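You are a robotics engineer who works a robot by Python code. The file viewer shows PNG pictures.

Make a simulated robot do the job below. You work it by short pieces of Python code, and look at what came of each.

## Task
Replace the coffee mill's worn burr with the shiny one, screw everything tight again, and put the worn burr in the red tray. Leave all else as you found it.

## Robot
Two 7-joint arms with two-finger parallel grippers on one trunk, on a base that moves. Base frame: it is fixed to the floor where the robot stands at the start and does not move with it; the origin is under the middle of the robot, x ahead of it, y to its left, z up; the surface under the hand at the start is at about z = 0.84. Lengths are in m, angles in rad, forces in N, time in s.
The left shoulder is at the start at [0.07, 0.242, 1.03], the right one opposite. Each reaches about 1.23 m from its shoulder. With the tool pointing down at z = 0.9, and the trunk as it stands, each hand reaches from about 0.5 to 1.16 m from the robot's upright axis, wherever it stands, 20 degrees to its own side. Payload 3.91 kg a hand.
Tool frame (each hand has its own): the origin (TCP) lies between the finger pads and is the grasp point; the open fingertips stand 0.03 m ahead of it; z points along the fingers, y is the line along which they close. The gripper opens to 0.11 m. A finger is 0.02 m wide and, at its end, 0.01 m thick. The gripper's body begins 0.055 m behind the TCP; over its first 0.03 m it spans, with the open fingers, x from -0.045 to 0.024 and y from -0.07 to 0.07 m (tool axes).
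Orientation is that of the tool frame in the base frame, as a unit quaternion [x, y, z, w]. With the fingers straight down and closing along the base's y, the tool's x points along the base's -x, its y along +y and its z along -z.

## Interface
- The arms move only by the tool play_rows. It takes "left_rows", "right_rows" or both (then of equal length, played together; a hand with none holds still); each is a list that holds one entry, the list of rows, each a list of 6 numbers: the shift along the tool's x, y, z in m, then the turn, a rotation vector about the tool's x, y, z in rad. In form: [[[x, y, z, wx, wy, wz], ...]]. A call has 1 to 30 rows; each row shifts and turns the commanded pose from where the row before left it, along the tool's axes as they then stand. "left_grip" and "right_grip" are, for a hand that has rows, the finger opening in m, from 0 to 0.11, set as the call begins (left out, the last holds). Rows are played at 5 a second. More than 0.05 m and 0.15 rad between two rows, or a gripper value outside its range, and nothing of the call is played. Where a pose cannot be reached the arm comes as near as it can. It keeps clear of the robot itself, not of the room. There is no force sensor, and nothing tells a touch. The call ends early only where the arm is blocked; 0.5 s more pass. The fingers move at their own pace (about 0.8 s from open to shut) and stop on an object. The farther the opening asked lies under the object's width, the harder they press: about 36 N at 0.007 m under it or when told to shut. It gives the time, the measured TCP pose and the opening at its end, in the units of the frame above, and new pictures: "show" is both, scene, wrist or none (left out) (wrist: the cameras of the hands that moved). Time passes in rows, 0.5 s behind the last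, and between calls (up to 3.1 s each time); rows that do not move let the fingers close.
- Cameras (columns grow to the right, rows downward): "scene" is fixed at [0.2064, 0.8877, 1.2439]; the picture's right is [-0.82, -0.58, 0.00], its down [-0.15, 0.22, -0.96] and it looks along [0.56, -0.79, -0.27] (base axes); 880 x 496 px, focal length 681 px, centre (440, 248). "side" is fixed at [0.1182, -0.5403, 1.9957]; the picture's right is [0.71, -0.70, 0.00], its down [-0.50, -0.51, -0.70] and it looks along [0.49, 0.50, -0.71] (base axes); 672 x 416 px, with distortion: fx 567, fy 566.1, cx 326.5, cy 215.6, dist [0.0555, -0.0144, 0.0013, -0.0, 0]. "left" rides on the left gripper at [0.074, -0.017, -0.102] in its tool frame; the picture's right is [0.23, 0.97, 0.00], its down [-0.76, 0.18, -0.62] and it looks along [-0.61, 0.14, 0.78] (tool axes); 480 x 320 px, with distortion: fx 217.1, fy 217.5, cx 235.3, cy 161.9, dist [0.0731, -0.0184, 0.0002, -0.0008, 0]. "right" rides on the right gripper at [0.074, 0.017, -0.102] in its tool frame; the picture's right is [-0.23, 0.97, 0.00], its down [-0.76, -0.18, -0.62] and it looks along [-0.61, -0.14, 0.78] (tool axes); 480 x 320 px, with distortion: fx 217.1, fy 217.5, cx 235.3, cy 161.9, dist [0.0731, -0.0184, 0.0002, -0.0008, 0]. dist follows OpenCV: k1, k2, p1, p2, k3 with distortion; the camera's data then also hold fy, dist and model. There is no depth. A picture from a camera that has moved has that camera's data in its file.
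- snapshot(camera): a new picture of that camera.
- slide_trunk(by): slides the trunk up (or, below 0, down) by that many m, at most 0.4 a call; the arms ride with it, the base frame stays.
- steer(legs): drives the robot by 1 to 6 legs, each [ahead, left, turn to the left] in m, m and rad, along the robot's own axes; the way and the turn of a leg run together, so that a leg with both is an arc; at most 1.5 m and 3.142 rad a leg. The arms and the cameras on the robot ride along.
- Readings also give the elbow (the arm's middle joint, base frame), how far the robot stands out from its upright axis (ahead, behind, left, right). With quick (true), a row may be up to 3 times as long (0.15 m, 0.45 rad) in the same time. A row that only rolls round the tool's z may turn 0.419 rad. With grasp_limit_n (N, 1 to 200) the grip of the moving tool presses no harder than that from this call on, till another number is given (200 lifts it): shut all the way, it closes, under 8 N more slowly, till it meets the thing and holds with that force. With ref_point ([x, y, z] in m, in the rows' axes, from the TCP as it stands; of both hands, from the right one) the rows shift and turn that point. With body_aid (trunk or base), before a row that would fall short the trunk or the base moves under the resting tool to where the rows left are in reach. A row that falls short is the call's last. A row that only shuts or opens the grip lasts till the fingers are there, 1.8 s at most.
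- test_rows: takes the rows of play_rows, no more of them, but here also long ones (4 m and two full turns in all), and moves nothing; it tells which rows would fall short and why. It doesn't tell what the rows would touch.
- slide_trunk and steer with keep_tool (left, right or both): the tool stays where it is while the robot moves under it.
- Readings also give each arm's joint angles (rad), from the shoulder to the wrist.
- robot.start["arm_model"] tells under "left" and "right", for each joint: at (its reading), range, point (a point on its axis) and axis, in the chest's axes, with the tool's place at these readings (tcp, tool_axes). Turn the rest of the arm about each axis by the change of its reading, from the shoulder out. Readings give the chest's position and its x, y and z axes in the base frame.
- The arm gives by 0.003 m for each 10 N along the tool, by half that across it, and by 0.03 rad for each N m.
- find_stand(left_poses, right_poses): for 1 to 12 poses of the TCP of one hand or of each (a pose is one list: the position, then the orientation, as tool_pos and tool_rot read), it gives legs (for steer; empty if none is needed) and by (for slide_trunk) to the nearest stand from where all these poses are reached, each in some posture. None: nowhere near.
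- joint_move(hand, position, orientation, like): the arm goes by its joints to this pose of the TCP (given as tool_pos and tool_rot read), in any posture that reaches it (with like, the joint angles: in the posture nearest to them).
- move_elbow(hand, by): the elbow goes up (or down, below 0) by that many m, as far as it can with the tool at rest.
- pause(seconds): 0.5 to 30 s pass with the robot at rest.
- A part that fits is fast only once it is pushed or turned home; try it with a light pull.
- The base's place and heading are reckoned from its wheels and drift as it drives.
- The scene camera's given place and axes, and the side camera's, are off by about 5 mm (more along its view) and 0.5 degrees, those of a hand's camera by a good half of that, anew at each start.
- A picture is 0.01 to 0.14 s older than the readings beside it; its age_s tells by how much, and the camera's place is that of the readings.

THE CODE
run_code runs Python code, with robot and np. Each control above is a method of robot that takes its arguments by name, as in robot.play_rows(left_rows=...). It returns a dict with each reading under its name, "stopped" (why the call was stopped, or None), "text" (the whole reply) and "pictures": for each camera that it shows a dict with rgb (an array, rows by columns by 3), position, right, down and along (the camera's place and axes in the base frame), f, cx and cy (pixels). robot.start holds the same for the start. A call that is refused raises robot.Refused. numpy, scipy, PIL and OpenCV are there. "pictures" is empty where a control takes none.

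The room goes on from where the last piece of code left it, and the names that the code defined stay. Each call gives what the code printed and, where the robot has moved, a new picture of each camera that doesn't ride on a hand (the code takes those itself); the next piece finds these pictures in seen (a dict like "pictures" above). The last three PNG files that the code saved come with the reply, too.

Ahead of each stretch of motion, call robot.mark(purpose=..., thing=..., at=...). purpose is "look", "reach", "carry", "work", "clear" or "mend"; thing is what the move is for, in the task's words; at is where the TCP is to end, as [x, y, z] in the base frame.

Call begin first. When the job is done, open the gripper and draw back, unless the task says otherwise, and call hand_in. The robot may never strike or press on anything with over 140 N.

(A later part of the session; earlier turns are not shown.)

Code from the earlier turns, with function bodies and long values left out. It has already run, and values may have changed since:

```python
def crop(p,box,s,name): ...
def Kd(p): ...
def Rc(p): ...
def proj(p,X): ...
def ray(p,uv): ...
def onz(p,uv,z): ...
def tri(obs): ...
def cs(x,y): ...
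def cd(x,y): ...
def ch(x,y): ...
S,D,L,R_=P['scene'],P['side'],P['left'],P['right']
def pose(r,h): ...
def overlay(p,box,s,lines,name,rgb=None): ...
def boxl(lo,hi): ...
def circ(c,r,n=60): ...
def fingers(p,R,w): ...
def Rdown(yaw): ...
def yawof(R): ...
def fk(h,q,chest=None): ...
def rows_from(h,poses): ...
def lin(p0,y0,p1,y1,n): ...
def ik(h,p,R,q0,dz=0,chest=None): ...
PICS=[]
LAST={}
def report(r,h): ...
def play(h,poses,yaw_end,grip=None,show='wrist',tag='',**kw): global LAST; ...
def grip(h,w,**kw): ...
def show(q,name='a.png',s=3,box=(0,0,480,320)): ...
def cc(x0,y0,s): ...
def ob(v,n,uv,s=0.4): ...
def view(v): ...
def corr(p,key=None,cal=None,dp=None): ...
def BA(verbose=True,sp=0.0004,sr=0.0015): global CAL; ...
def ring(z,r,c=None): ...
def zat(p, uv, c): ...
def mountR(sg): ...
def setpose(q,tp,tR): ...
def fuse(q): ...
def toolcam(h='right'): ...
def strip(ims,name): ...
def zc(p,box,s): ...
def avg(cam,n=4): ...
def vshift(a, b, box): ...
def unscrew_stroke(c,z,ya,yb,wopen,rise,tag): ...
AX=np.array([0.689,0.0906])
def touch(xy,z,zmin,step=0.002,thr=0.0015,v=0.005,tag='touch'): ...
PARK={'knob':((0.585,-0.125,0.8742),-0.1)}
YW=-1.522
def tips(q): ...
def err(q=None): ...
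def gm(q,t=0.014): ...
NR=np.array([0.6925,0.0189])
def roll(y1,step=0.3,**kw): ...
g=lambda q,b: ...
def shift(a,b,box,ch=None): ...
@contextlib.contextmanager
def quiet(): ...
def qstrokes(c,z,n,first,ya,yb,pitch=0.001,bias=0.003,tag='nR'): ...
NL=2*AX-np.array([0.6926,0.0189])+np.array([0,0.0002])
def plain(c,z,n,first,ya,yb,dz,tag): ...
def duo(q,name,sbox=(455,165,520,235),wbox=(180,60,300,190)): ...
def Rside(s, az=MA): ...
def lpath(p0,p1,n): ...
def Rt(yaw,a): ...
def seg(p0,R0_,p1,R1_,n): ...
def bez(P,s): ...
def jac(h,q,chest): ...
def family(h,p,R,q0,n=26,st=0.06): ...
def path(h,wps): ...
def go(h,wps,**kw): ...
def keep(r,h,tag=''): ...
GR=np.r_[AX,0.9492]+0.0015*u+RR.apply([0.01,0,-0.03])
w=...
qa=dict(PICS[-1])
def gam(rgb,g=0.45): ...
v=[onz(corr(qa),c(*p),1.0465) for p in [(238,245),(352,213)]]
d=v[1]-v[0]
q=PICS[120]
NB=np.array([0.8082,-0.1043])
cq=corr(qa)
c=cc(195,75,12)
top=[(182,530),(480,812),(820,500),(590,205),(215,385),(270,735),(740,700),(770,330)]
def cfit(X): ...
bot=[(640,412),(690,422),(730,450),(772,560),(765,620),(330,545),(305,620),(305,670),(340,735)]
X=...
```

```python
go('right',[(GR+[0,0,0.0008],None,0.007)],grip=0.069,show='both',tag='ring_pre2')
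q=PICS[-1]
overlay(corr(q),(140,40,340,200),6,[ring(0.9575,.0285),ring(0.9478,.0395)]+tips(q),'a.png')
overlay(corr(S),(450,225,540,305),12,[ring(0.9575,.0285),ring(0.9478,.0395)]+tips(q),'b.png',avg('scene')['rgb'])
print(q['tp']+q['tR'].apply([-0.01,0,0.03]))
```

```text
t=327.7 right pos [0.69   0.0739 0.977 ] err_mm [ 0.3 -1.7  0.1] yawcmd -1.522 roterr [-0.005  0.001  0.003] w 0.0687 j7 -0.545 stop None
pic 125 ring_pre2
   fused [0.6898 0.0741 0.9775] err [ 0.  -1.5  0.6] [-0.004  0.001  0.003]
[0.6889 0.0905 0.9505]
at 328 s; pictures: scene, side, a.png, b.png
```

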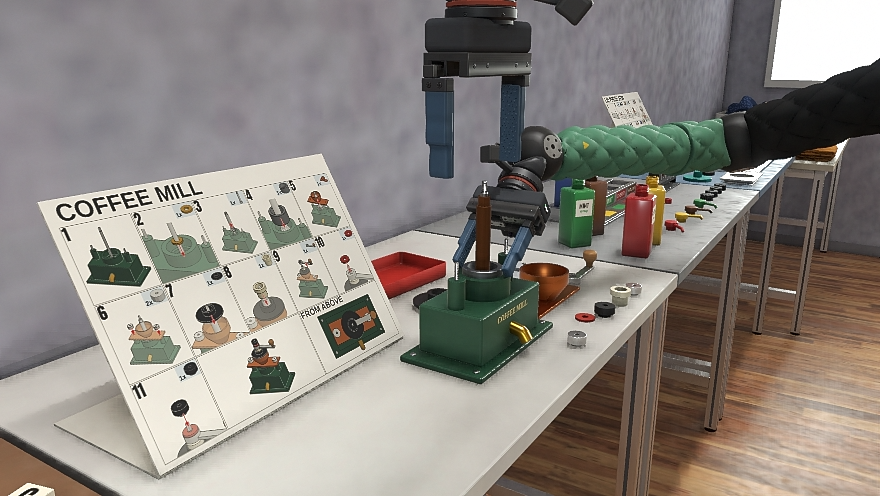

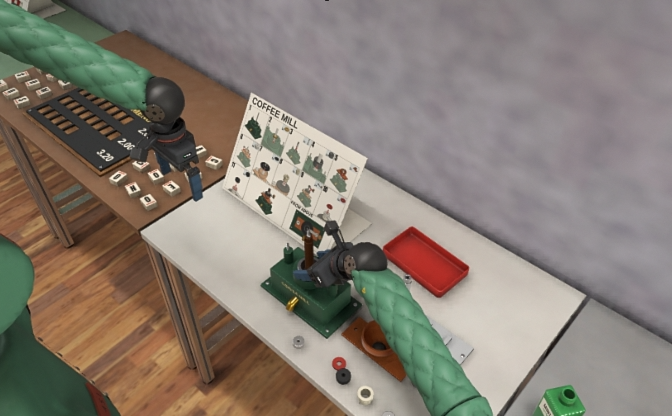

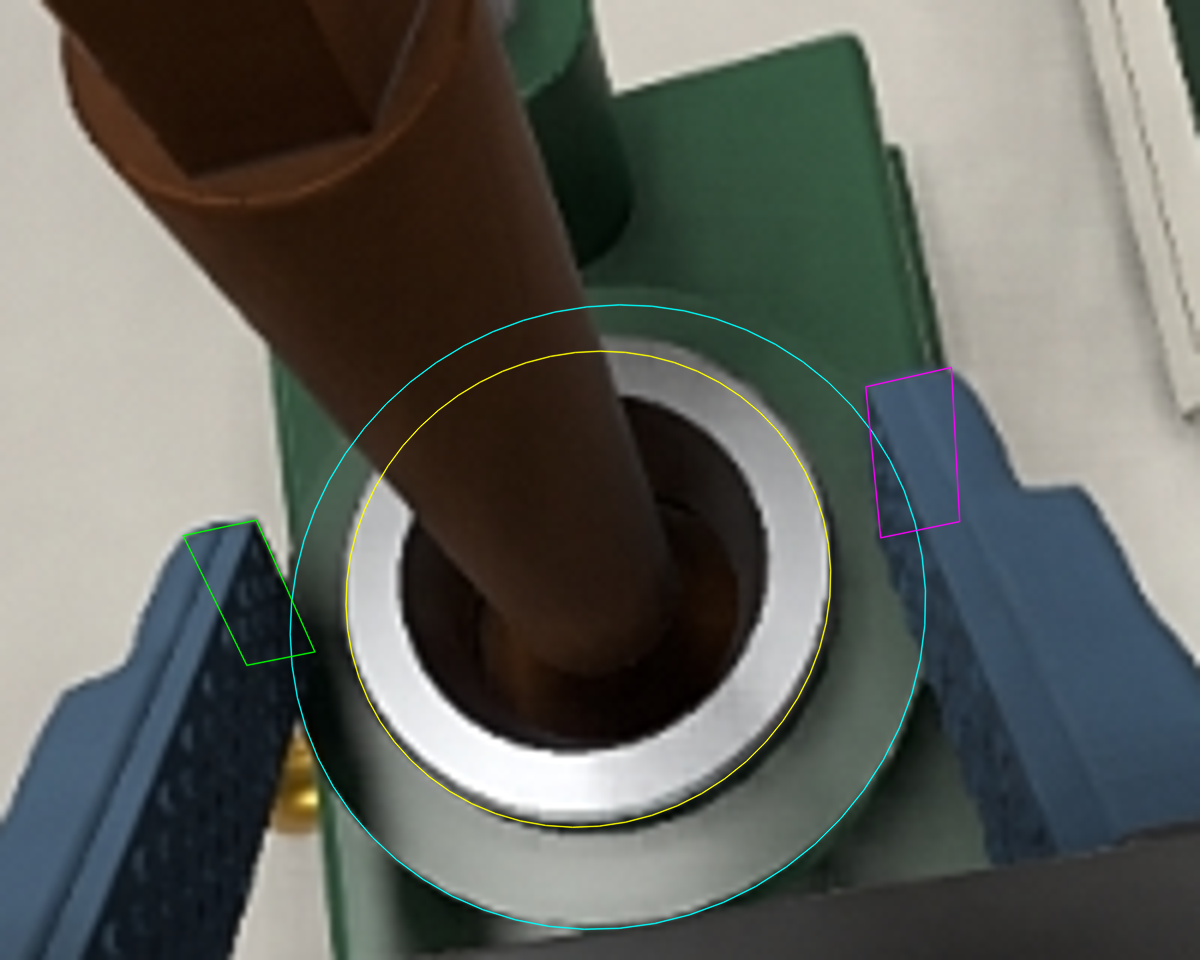

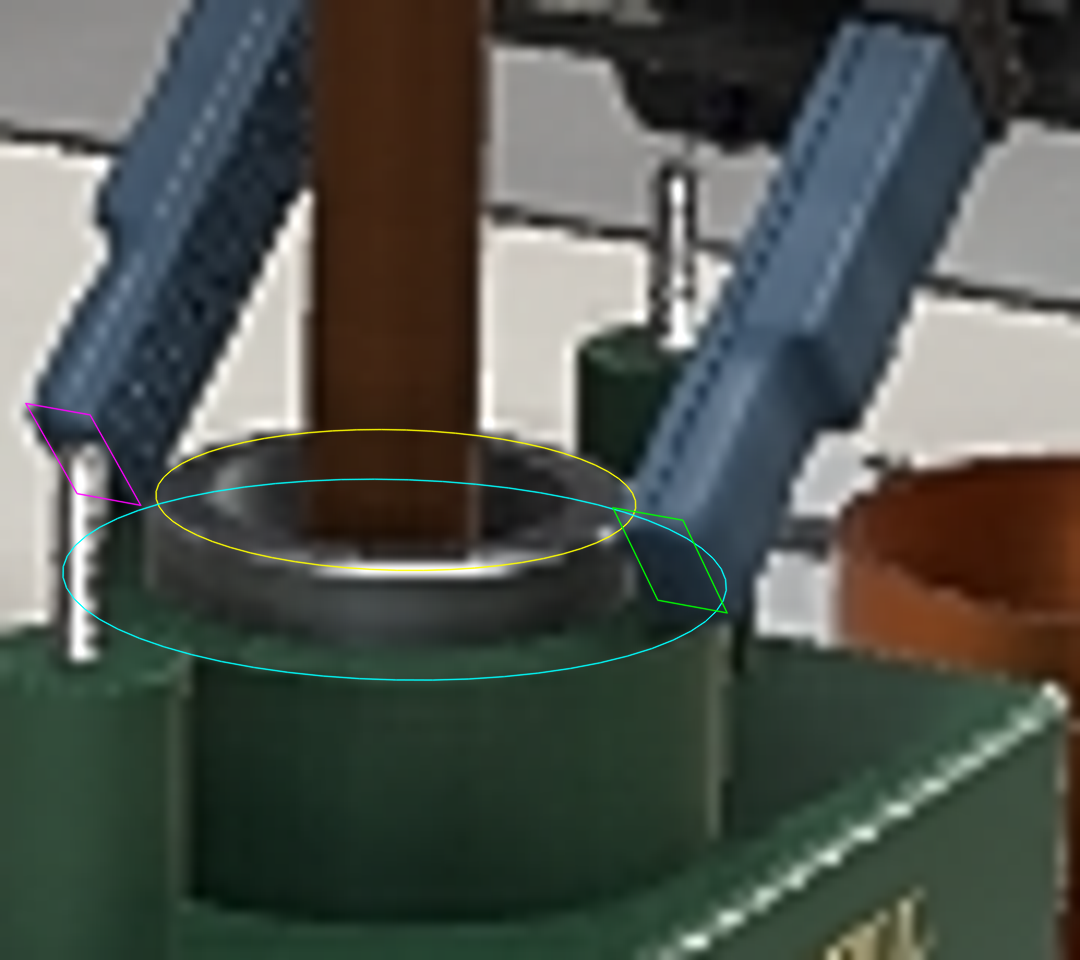

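```python
G2=GR+np.array([0,0.0032,0.0006])
go('right',[(G2,None)],grip=0.064,show='both',tag='ring_pre3')
grip('right',0.0,grasp_limit_n=200,show='both',tag='ring_grip');iRG=len(PICS)-1
robot.mark(purpose='carry',thing='dark ring burr, to the table',at=[0.575,0.20,0.895])
go('right',[(G2+[0,0,0.012],None,0.004)],show='both',tag='ring_lift')
duo(PICS[-2],'a.png',(450,225,540,305),(160,60,320,200));duo(PICS[-1],'b.png',(450,225,540,305),(160,60,320,200))
```

```text
t=328.4 right pos [0.6905 0.0779 0.9781] err_mm [ 0.8 -0.9  1.4] yawcmd -1.522 roterr [-0.005  0.001  0.003] w 0.0643 j7 -0.536 stop None
pic 126 ring_pre3
   fused [0.6901 0.0779 0.9773] err [ 0.4 -0.8  0.6] [-0.004  0.001  0.002]
t=329.5 right pos [0.6884 0.0779 0.9767] err_mm [-1.3 -0.9 -0. ] yawcmd -1.522 roterr [-0.002  0.003 -0.001] w 0.0578 j7 -0.534 stop None
pic 127 ring_grip
   fused [0.689  0.078  0.9772] err [-0.7 -0.8  0.5] [-0.003  0.003 -0.001]
t=330.5 right pos [0.6883 0.0788 0.9881] err_mm [-1.4  0.  -0.6] yawcmd -1.522 roterr [-0.004 -0.001  0.002] w 0.0578 j7 -0.518 stop None
pic 128 ring_lift
   fused [0.6884 0.0787 0.9886] err [-1.3 -0.  -0.1] [-0.003 -0.001  0.001]
at 331 s; pictures: scene, side, a.png, b.png
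```

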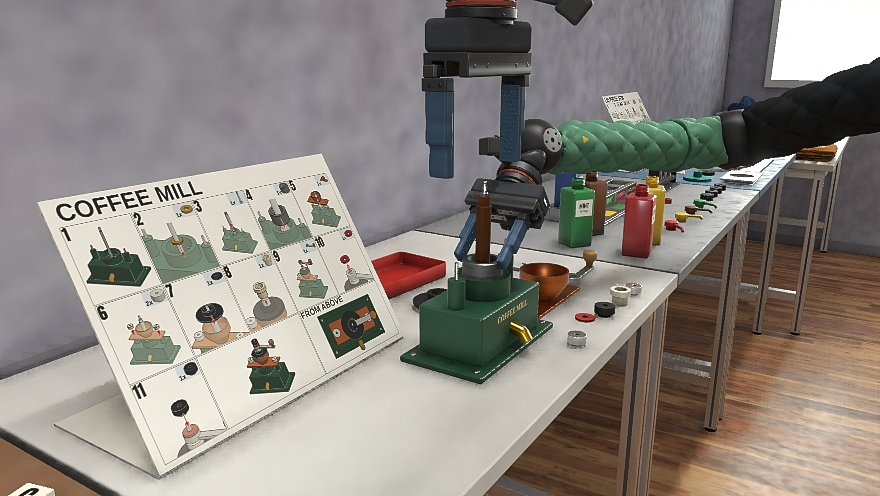

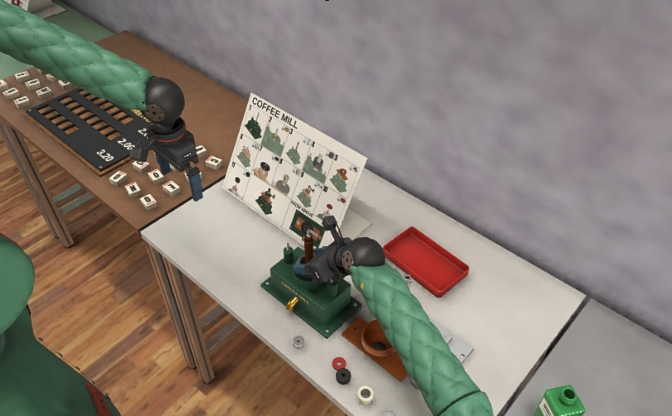

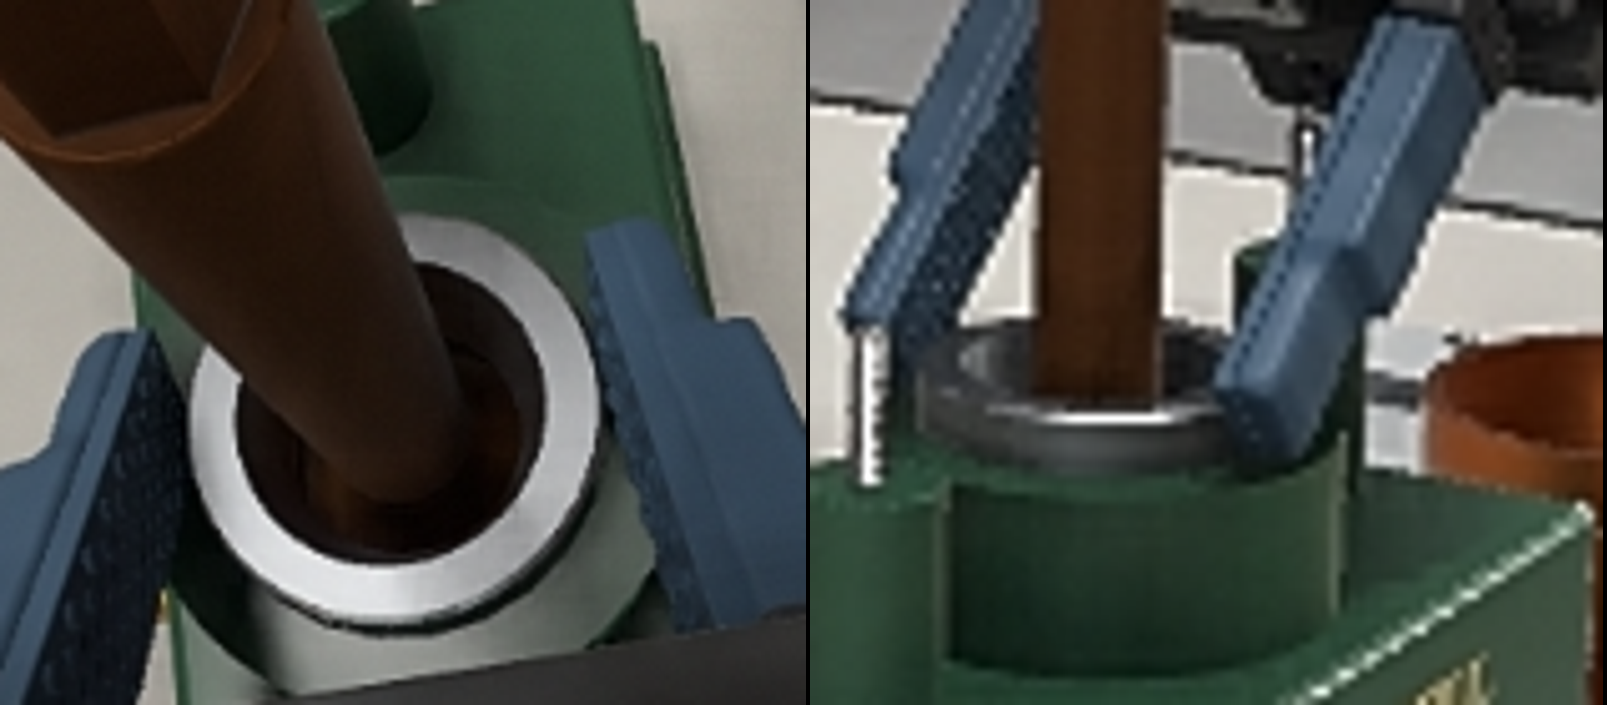

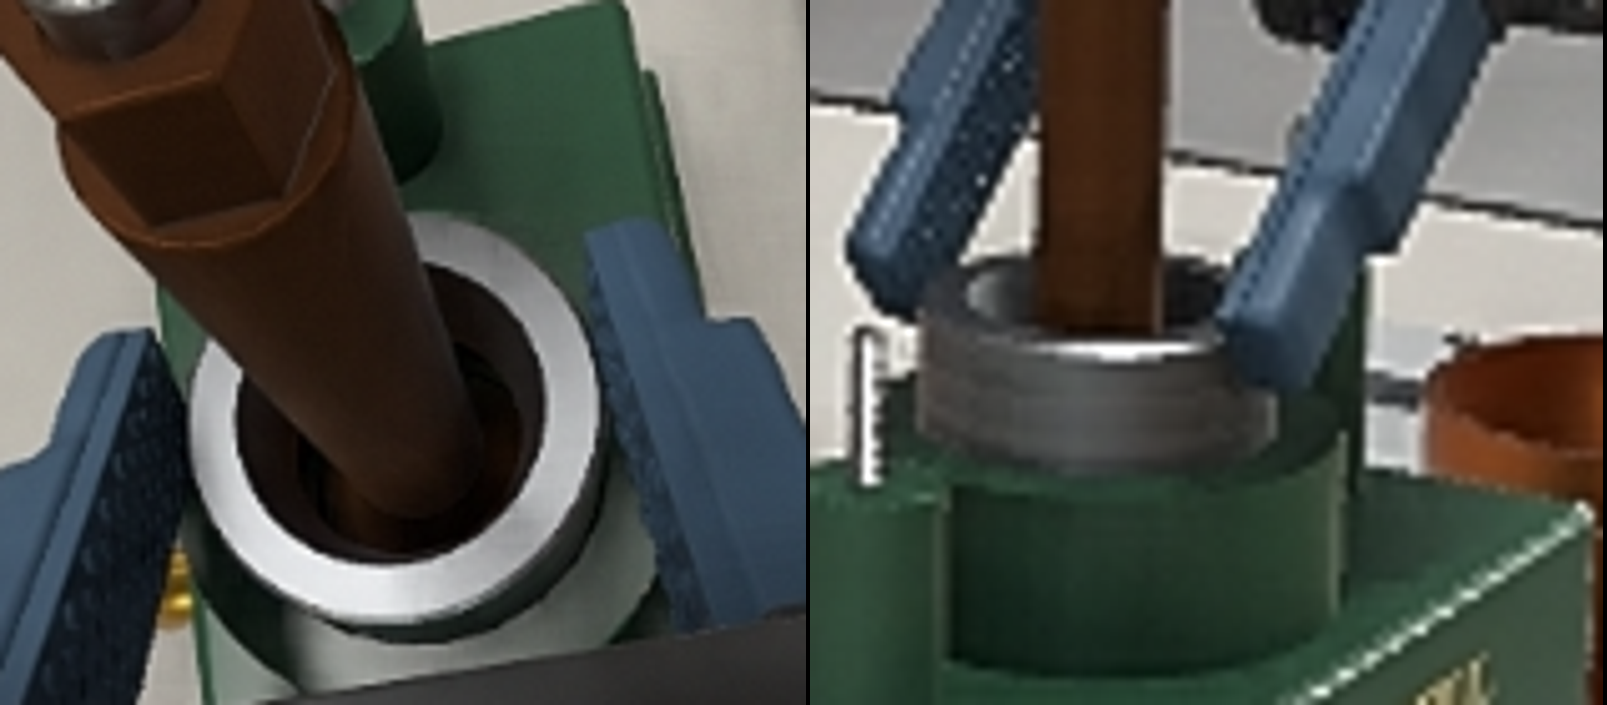

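```python
go('right',[(G2+[0,0,0.032],None,0.005),(G2+[0,0,0.055],None,0.012)],show='both',tag='ring_out');iRO=len(PICS)-1
q=PICS[-1];dz=q['tp'][2]-PICS[iRG]['tp'][2]
duo(q,'a.png',(450,200,540,305),(160,60,320,200))
overlay(corr(S),(445,205,535,305),11,[ring(0.9575+dz,.029),ring(0.9575+dz-0.036,.029),ring(0.9478,.0295)],'b.png',avg('scene')['rgb'])
```

```text
t=332.1 right pos [0.6887 0.0795 1.0312] err_mm [-1.   0.7 -0.5] yawcmd -1.522 roterr [-0.004 -0.002 -0.001] w 0.0578 j7 -0.478 stop None
pic 129 ring_out
   fused [0.6889 0.079  1.0314] err [-0.8  0.3 -0.4] [-0.004 -0.001 -0.001]
at 332 s; pictures: scene, side, a.png, b.png
```

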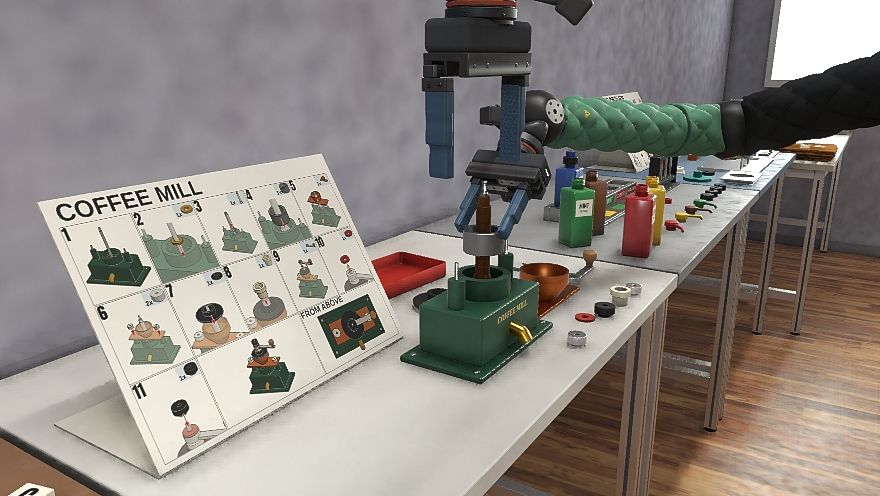

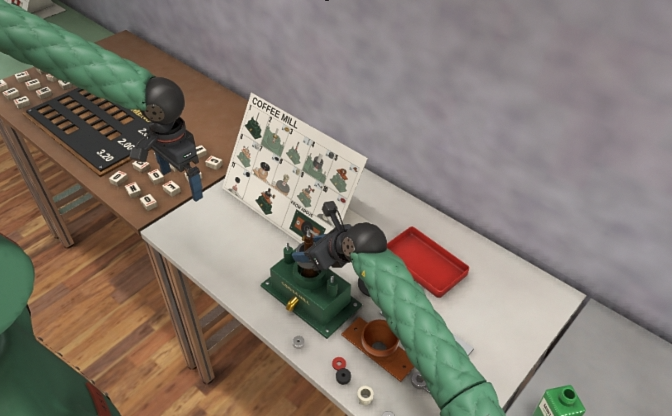

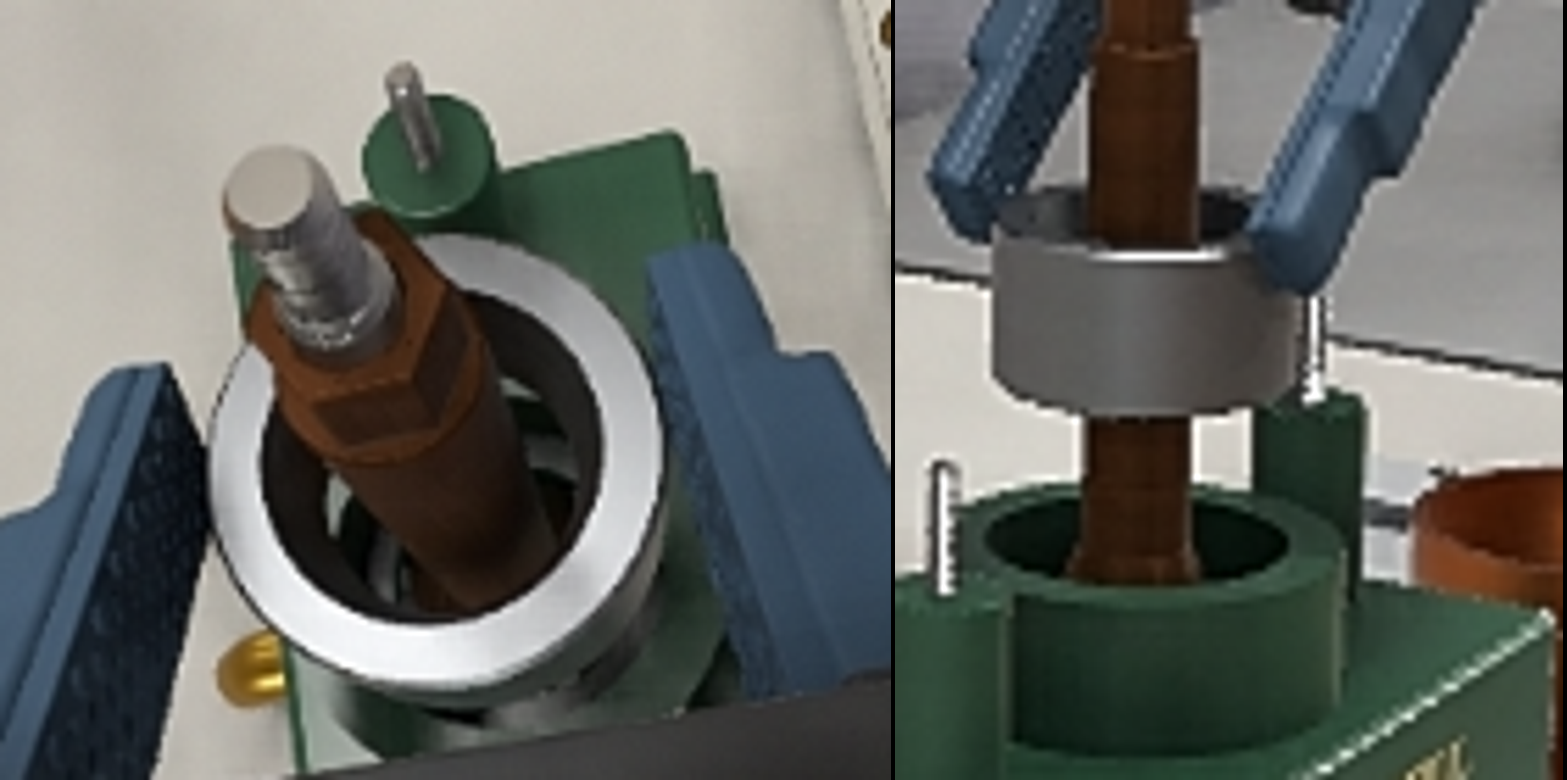

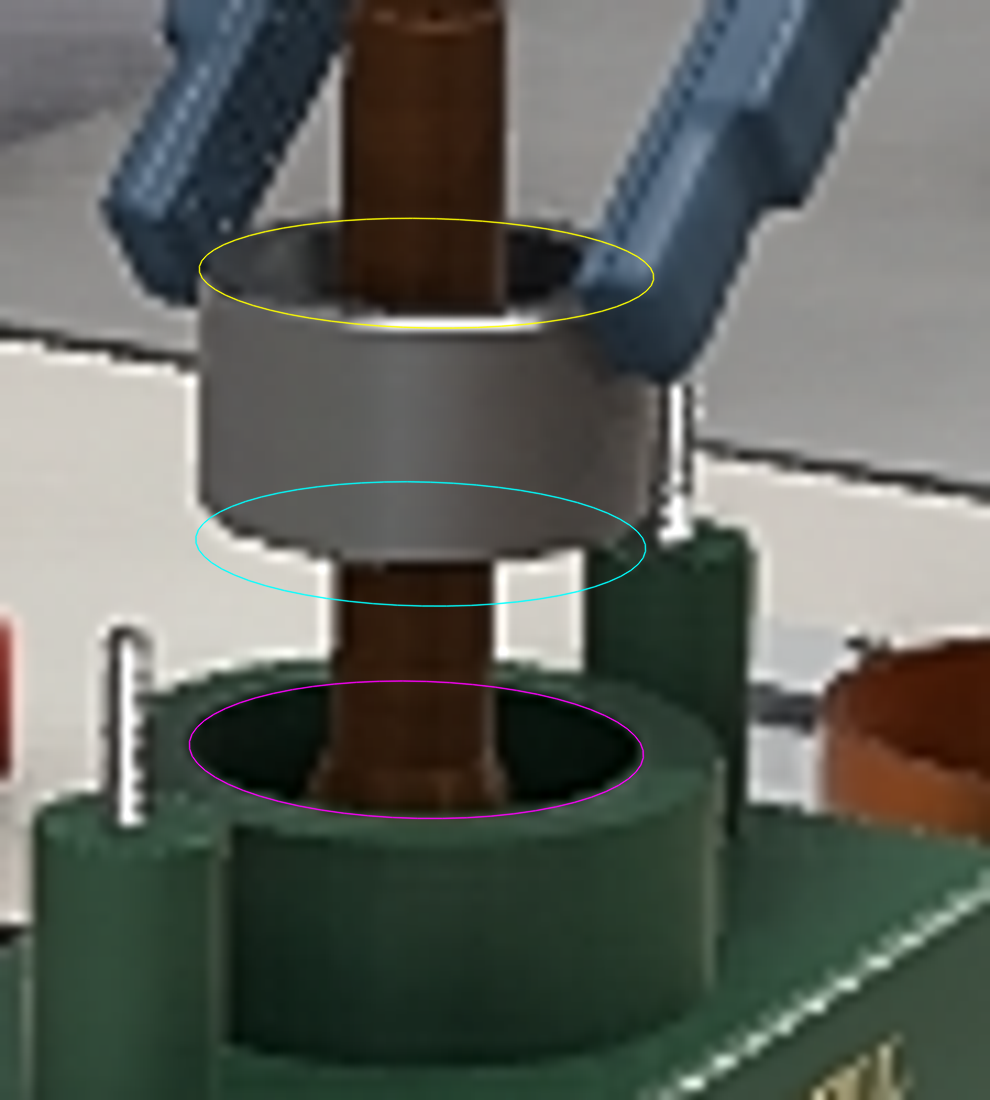

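```python
RP=np.array([0.5757,0.1875])
go('right',[((G2[0],G2[1],1.15),None,0.02),((0.62,0.10,1.15),None,0.025),((0.58,0.15,1.07),None,0.03),((*RP,0.99),None,0.03),((*RP,0.905),None,0.02)],show='both',tag='ring_hover')
assert LAST['right_width']>0.055
e=err()
go('right',[((*RP,0.8868-e[2]),None,0.004)],show='both',tag='ring_down')
duo(PICS[-1],'a.png',(460,310,570,420),(160,60,320,200))
```

```text
t=337.3 right pos [0.5764 0.188  0.9067] err_mm [0.7 0.5 1.7] yawcmd -1.522 roterr [-0.004  0.001 -0.   ] w 0.0578 j7 -0.176 stop None
pic 130 ring_hover
   fused [0.5763 0.1877 0.9057] err [0.6 0.2 0.7] [-0.003 -0.    -0.001]
t=338.6 right pos [0.5763 0.1877 0.8888] err_mm [0.6 0.2 2.7] yawcmd -1.522 roterr [-0.    -0.001  0.002] w 0.0578 j7 -0.197 stop None
pic 131 ring_down
   fused [0.5761 0.1872 0.8892] err [ 0.4 -0.3  3.1] [-0.    -0.     0.002]
at 339 s; pictures: scene, side, a.png
```

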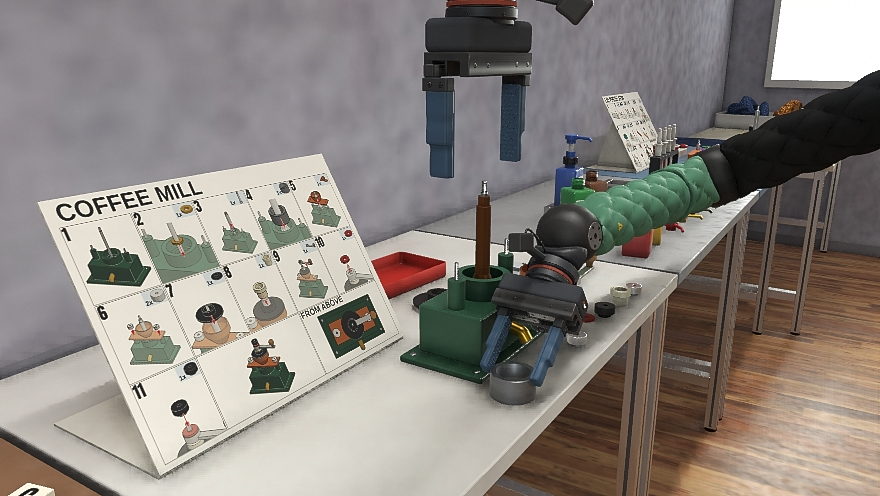

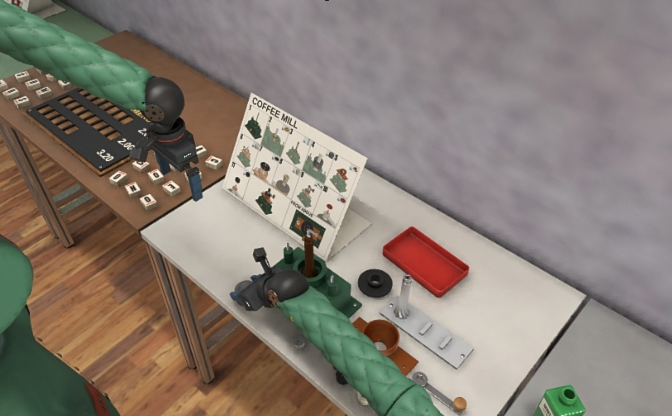

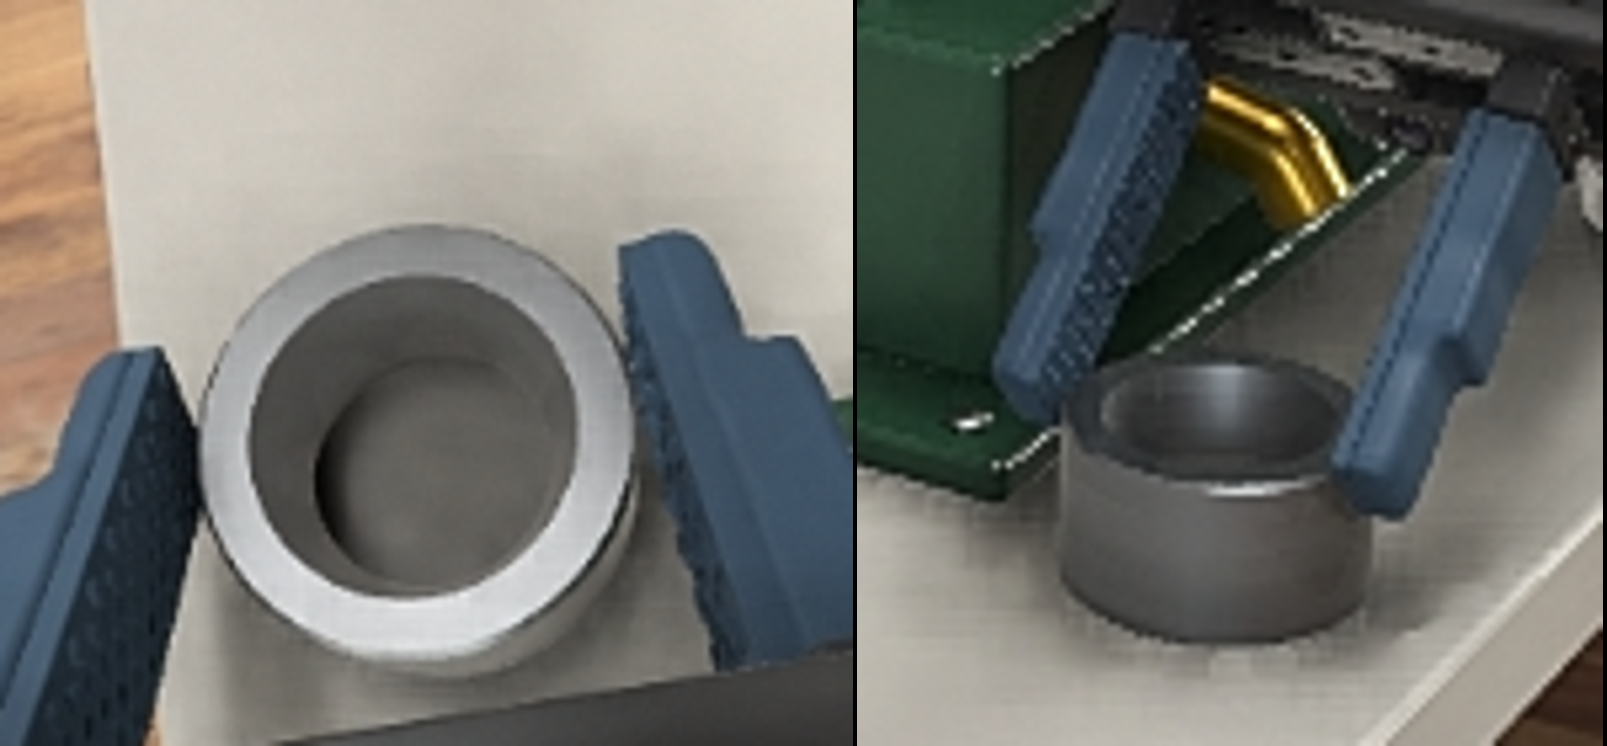

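```python
robot.mark(purpose='clear',thing='dark ring burr',at=[*RP,0.93])
grip('right',0.07,show='both',tag='ring_released');iRR=len(PICS)-1
PARK['ring']=((0.576,0.1874,0.889),YW)
robot.mark(purpose='reach',thing='worn burr',at=[*AX,1.038])
go('right',[((*RP,0.915),None,0.015),((0.578,0.16,0.99),None,0.03,0.7),((0.60,0.12,1.10),None,None,0.3),((0.655,0.097,1.14),None,0.03,0.0)],show=None)
go('right',[((*AX,1.135),None,0.02),((*AX,1.09),None,0.016)],grip=0.036,show='both',tag='worn_above')
go('right',[((*AX,1.038),None,0.011)],show='both',tag='worn_pre')
duo(PICS[-3],'a.png',(460,310,570,420),(160,60,320,200));duo(PICS[-2],'b.png',(440,160,540,300),(170,0,310,190));duo(PICS[-1],'c.png',(440,160,540,300),(170,20,310,210))
```

```text
t=339.2 right pos [0.5763 0.1873 0.8862] err_mm [ 0.6 -0.2  0.1] yawcmd -1.522 roterr [-0.002 -0.001  0.001] w 0.0699 j7 -0.201 stop None
pic 132 ring_released
   fused [0.5764 0.1877 0.8867] err [0.7 0.2 0.7] [-0.001 -0.001 -0.   ]
t=342.1 right pos [0.6546 0.0971 1.1393] err_mm [-0.4  0.1 -0.7] yawcmd -1.522 roterr [-0.003 -0.003 -0.001] w 0.0699 j7 -0.089 stop None
t=343.6 right pos [0.6885 0.0911 1.0903] err_mm [-0.5  0.5  0.3] yawcmd -1.522 roterr [-0.004 -0.002 -0.001] w 0.0357 j7 -0.155 stop None
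pic 133 worn_above
   fused [0.6889 0.0904 1.0911] err [-0.1 -0.2  1.1] [-0.003  0.001 -0.001]
t=344.9 right pos [0.6875 0.09   1.0371] err_mm [-1.5 -0.6 -0.9] yawcmd -1.522 roterr [-0.004 -0.002 -0.001] w 0.0357 j7 -0.154 stop None
pic 134 worn_pre
   fused [0.6877 0.0903 1.038 ] err [-1.3 -0.3  0. ] [-0.003 -0.    -0.003]
at 345 s; pictures: scene, side, a.png, b.png, c.png
```

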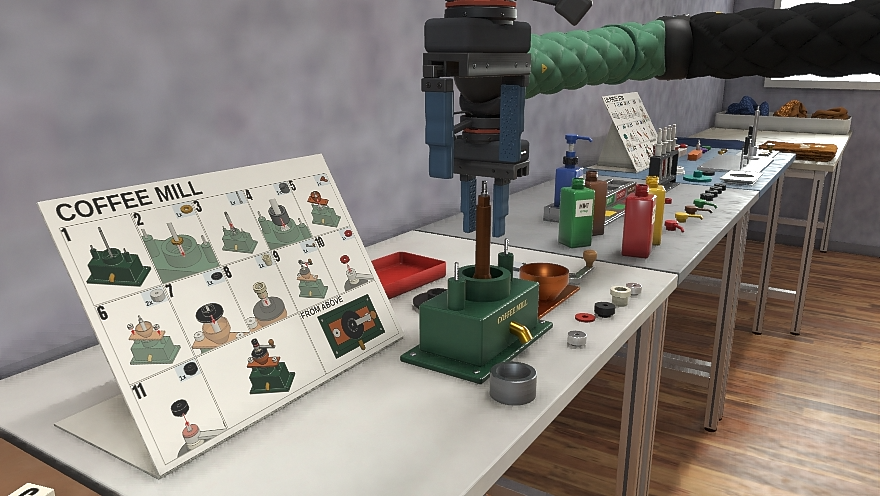

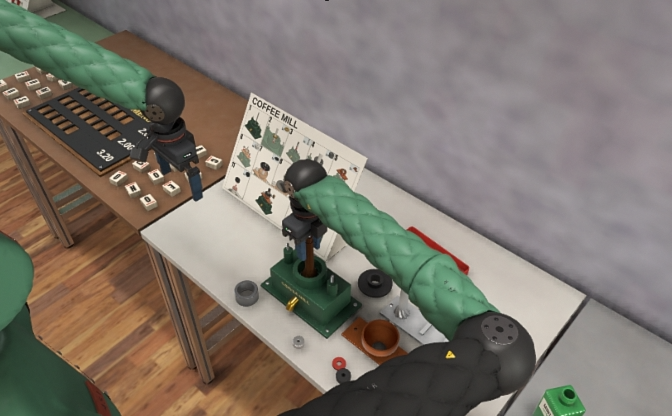

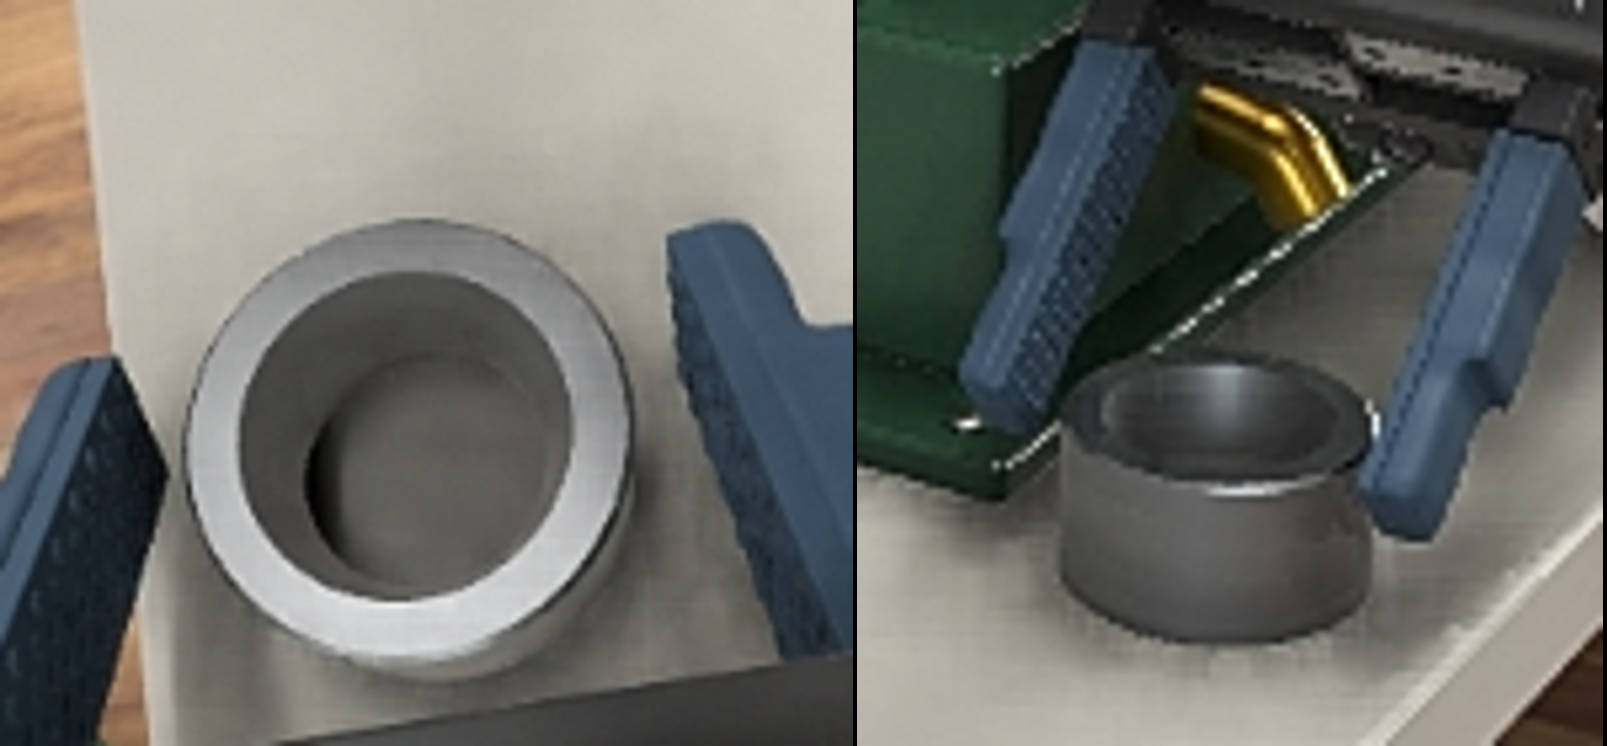

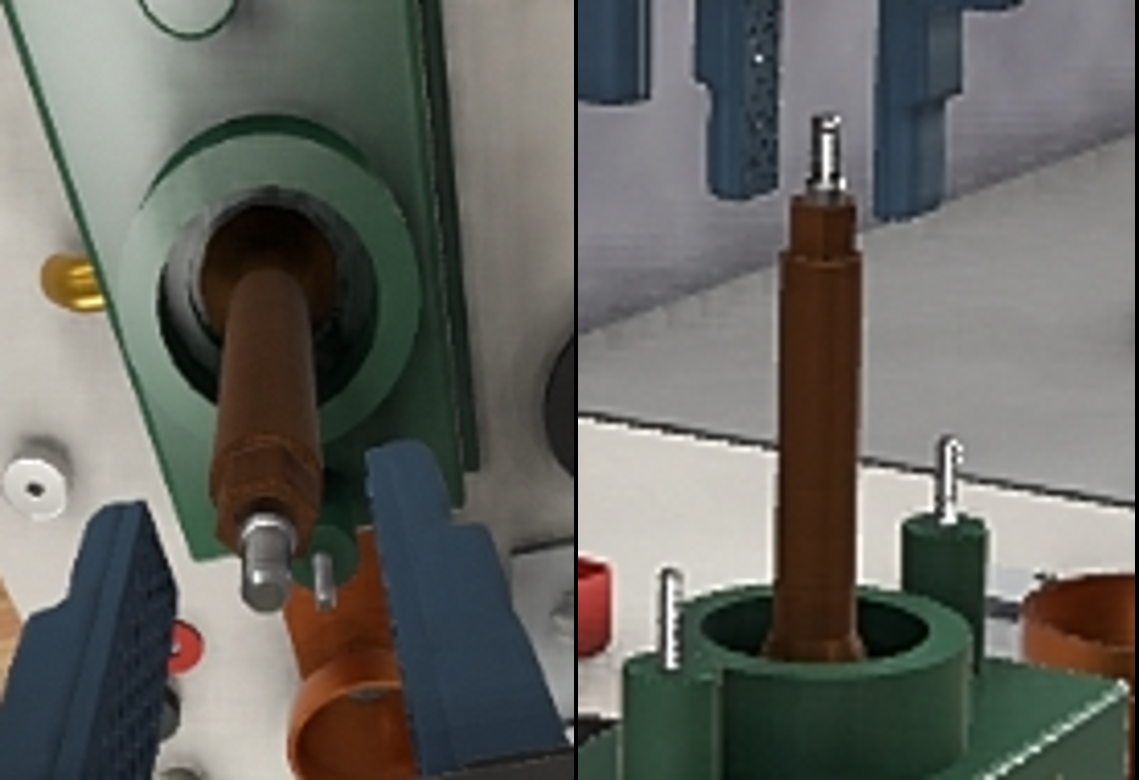

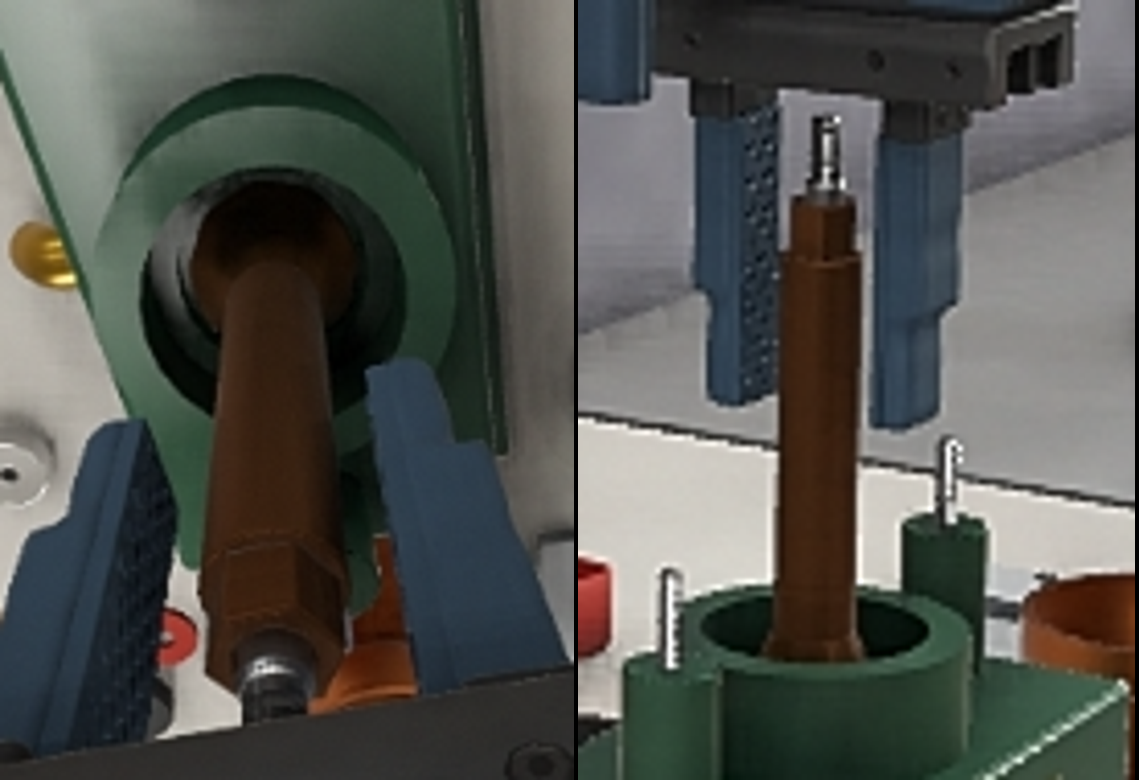

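```python
go('right',[((AX[0]+.0006,AX[1],1.038),None)],grip=0.028,show=None)
grip('right',0.0,show='both',tag='worn_grip');iWG=len(PICS)-1
robot.mark(purpose='carry',thing='worn burr, to the red tray',at=[0.97,-0.035,0.962])
go('right',[((AX[0]+.0006,AX[1],1.05),None,0.006),((AX[0]+.0006,AX[1],1.13),None,0.014)],show='both',tag='worn_lift')
duo(PICS[-1],'a.png',(440,160,540,300),(170,0,310,190))
overlay(corr(PICS[-1]),(200,0,280,90),11,[],'b.png',gam(avg('right',8)['rgb'],.5))
```

```text
t=345.5 right pos [0.6884 0.0915 1.0374] err_mm [-1.2  0.9 -0.6] yawcmd -1.522 roterr [-0.007  0.001 -0.001] w 0.0277 j7 -0.155 stop None
t=346.4 right pos [0.6885 0.092  1.0379] err_mm [-1.1  1.4 -0.1] yawcmd -1.522 roterr [-0.007  0.001 -0.001] w 0.0208 j7 -0.155 stop None
pic 135 worn_grip
   fused [0.6889 0.0911 1.0386] err [-0.7  0.5  0.6] [-0.005  0.001 -0.002]
t=348.4 right pos [0.69   0.0921 1.1306] err_mm [0.4 1.5 0.6] yawcmd -1.522 roterr [-0.009  0.005 -0.001] w 0.0208 j7 -0.159 stop None
pic 136 worn_lift
   fused [0.6895 0.092  1.1307] err [-0.1  1.4  0.7] [-0.008  0.006 -0.002]
at 348 s; pictures: scene, side, a.png, b.png
```

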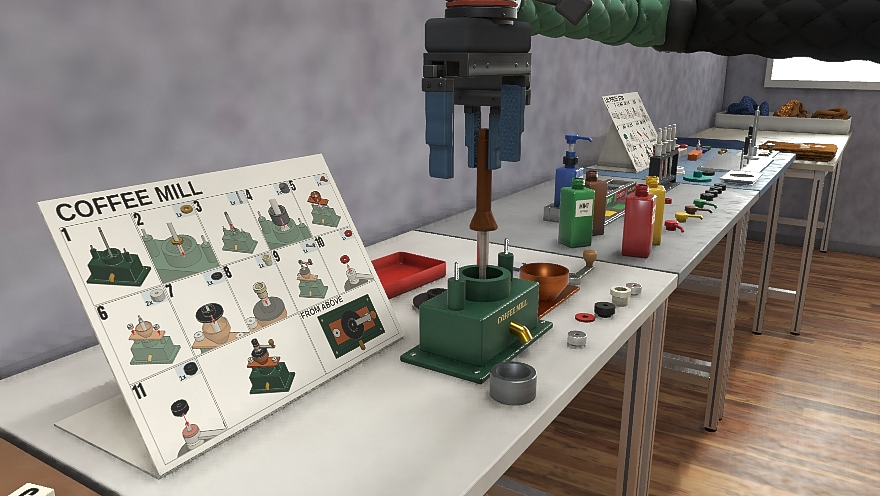

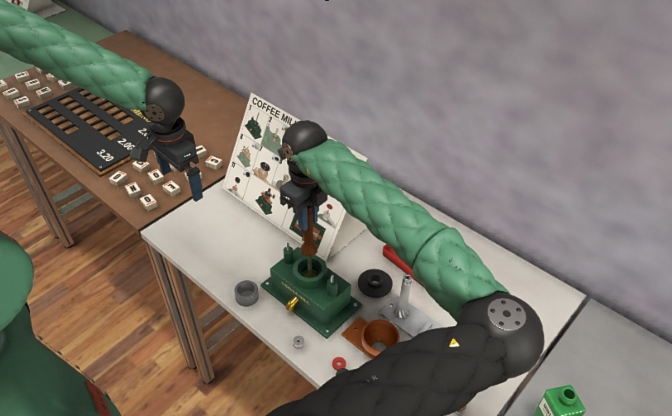

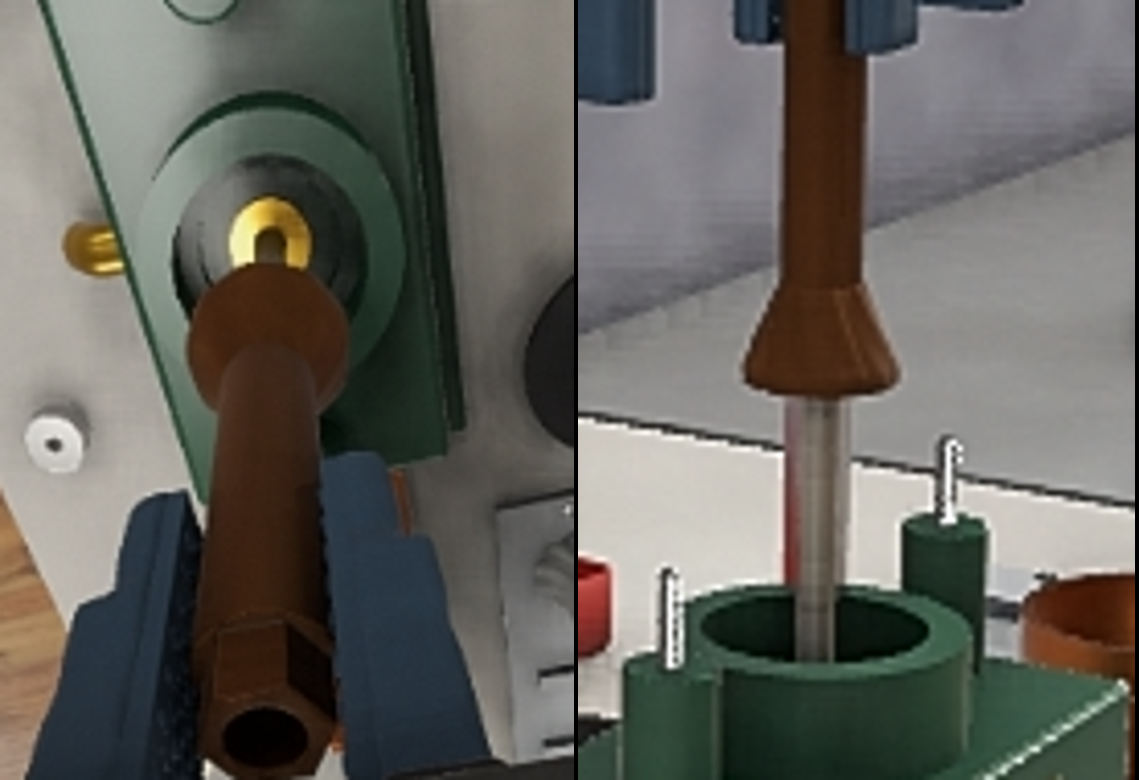

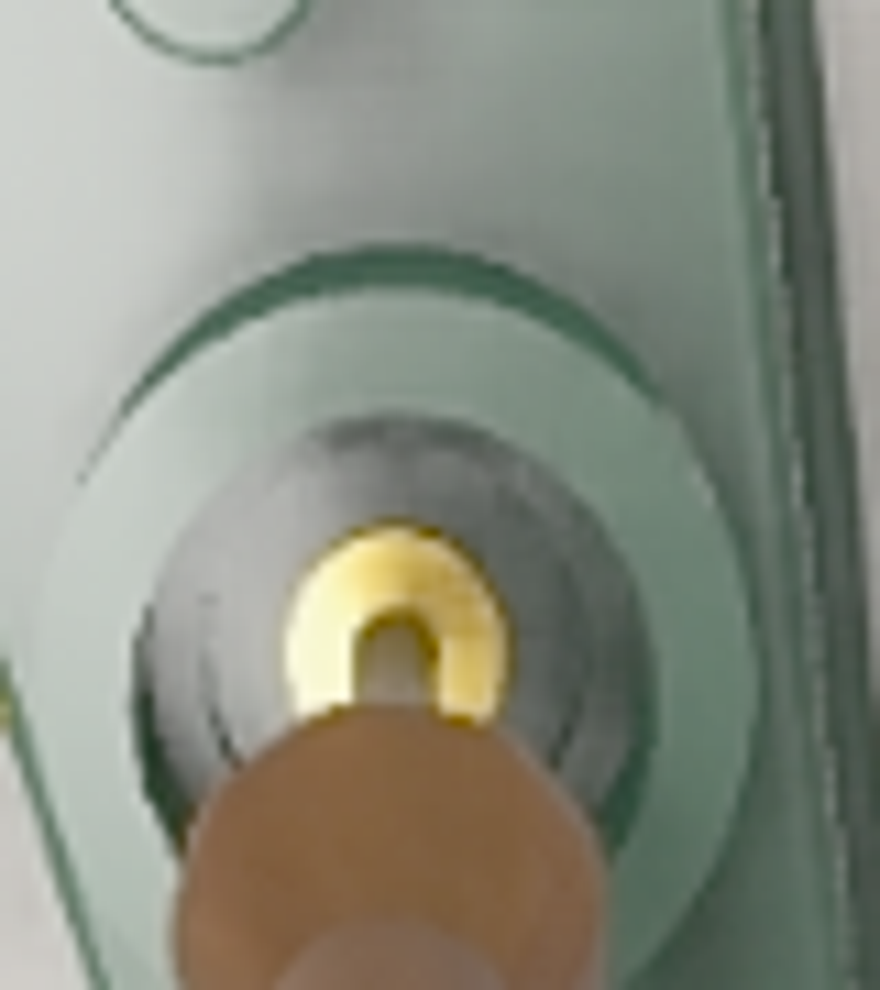

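```python
go('right',[((AX[0]+.0006,AX[1],1.212),None,0.016)],show='both',tag='worn_off');iWO=len(PICS)-1
q=PICS[-1]
duo(q,'a.png',(445,90,525,210),(170,0,310,190))
overlay(corr(S),(455,140,515,210),14,[ring(q['tp'][2]-0.1176,.019),ring(1.081,.003)],'b.png',avg('scene')['rgb'])
Dc=corr(D)
da=avg('side')
for uv in [(411.5,226.5),(383,248),(439,294.5),(469,268)]: print(onz(Dc,uv,0.865))
f=cc(0,0,3);cq=corr(PICS[0])
for uv in [(1258,252),(1290,270),(1245,415),(935,462),(932,318)]: print(onz(cq,f(*uv),0.865))
```

```text
t=350.1 right pos [0.6888 0.0905 1.2131] err_mm [-0.8 -0.1  1.1] yawcmd -1.522 roterr [-0.006  0.003  0.001] w 0.0208 j7 -0.164 stop None
pic 137 worn_off
   fused [0.6886 0.0912 1.2133] err [-1.   0.6  1.3] [-0.004  0.002 -0.001]
[1.0336 0.0506 0.865 ]
[0.9193 0.0534 0.865 ]
[ 0.9037 -0.1422  0.865 ]
[ 1.025  -0.1444  0.865 ]
[0.9051 0.0371 0.865 ]
[0.9214 0.0578 0.865 ]
[1.0259 0.0593 0.865 ]
[ 1.0183 -0.1467  0.865 ]
[ 0.9006 -0.1466  0.865 ]
at 350 s; pictures: scene, side, a.png, b.png
```

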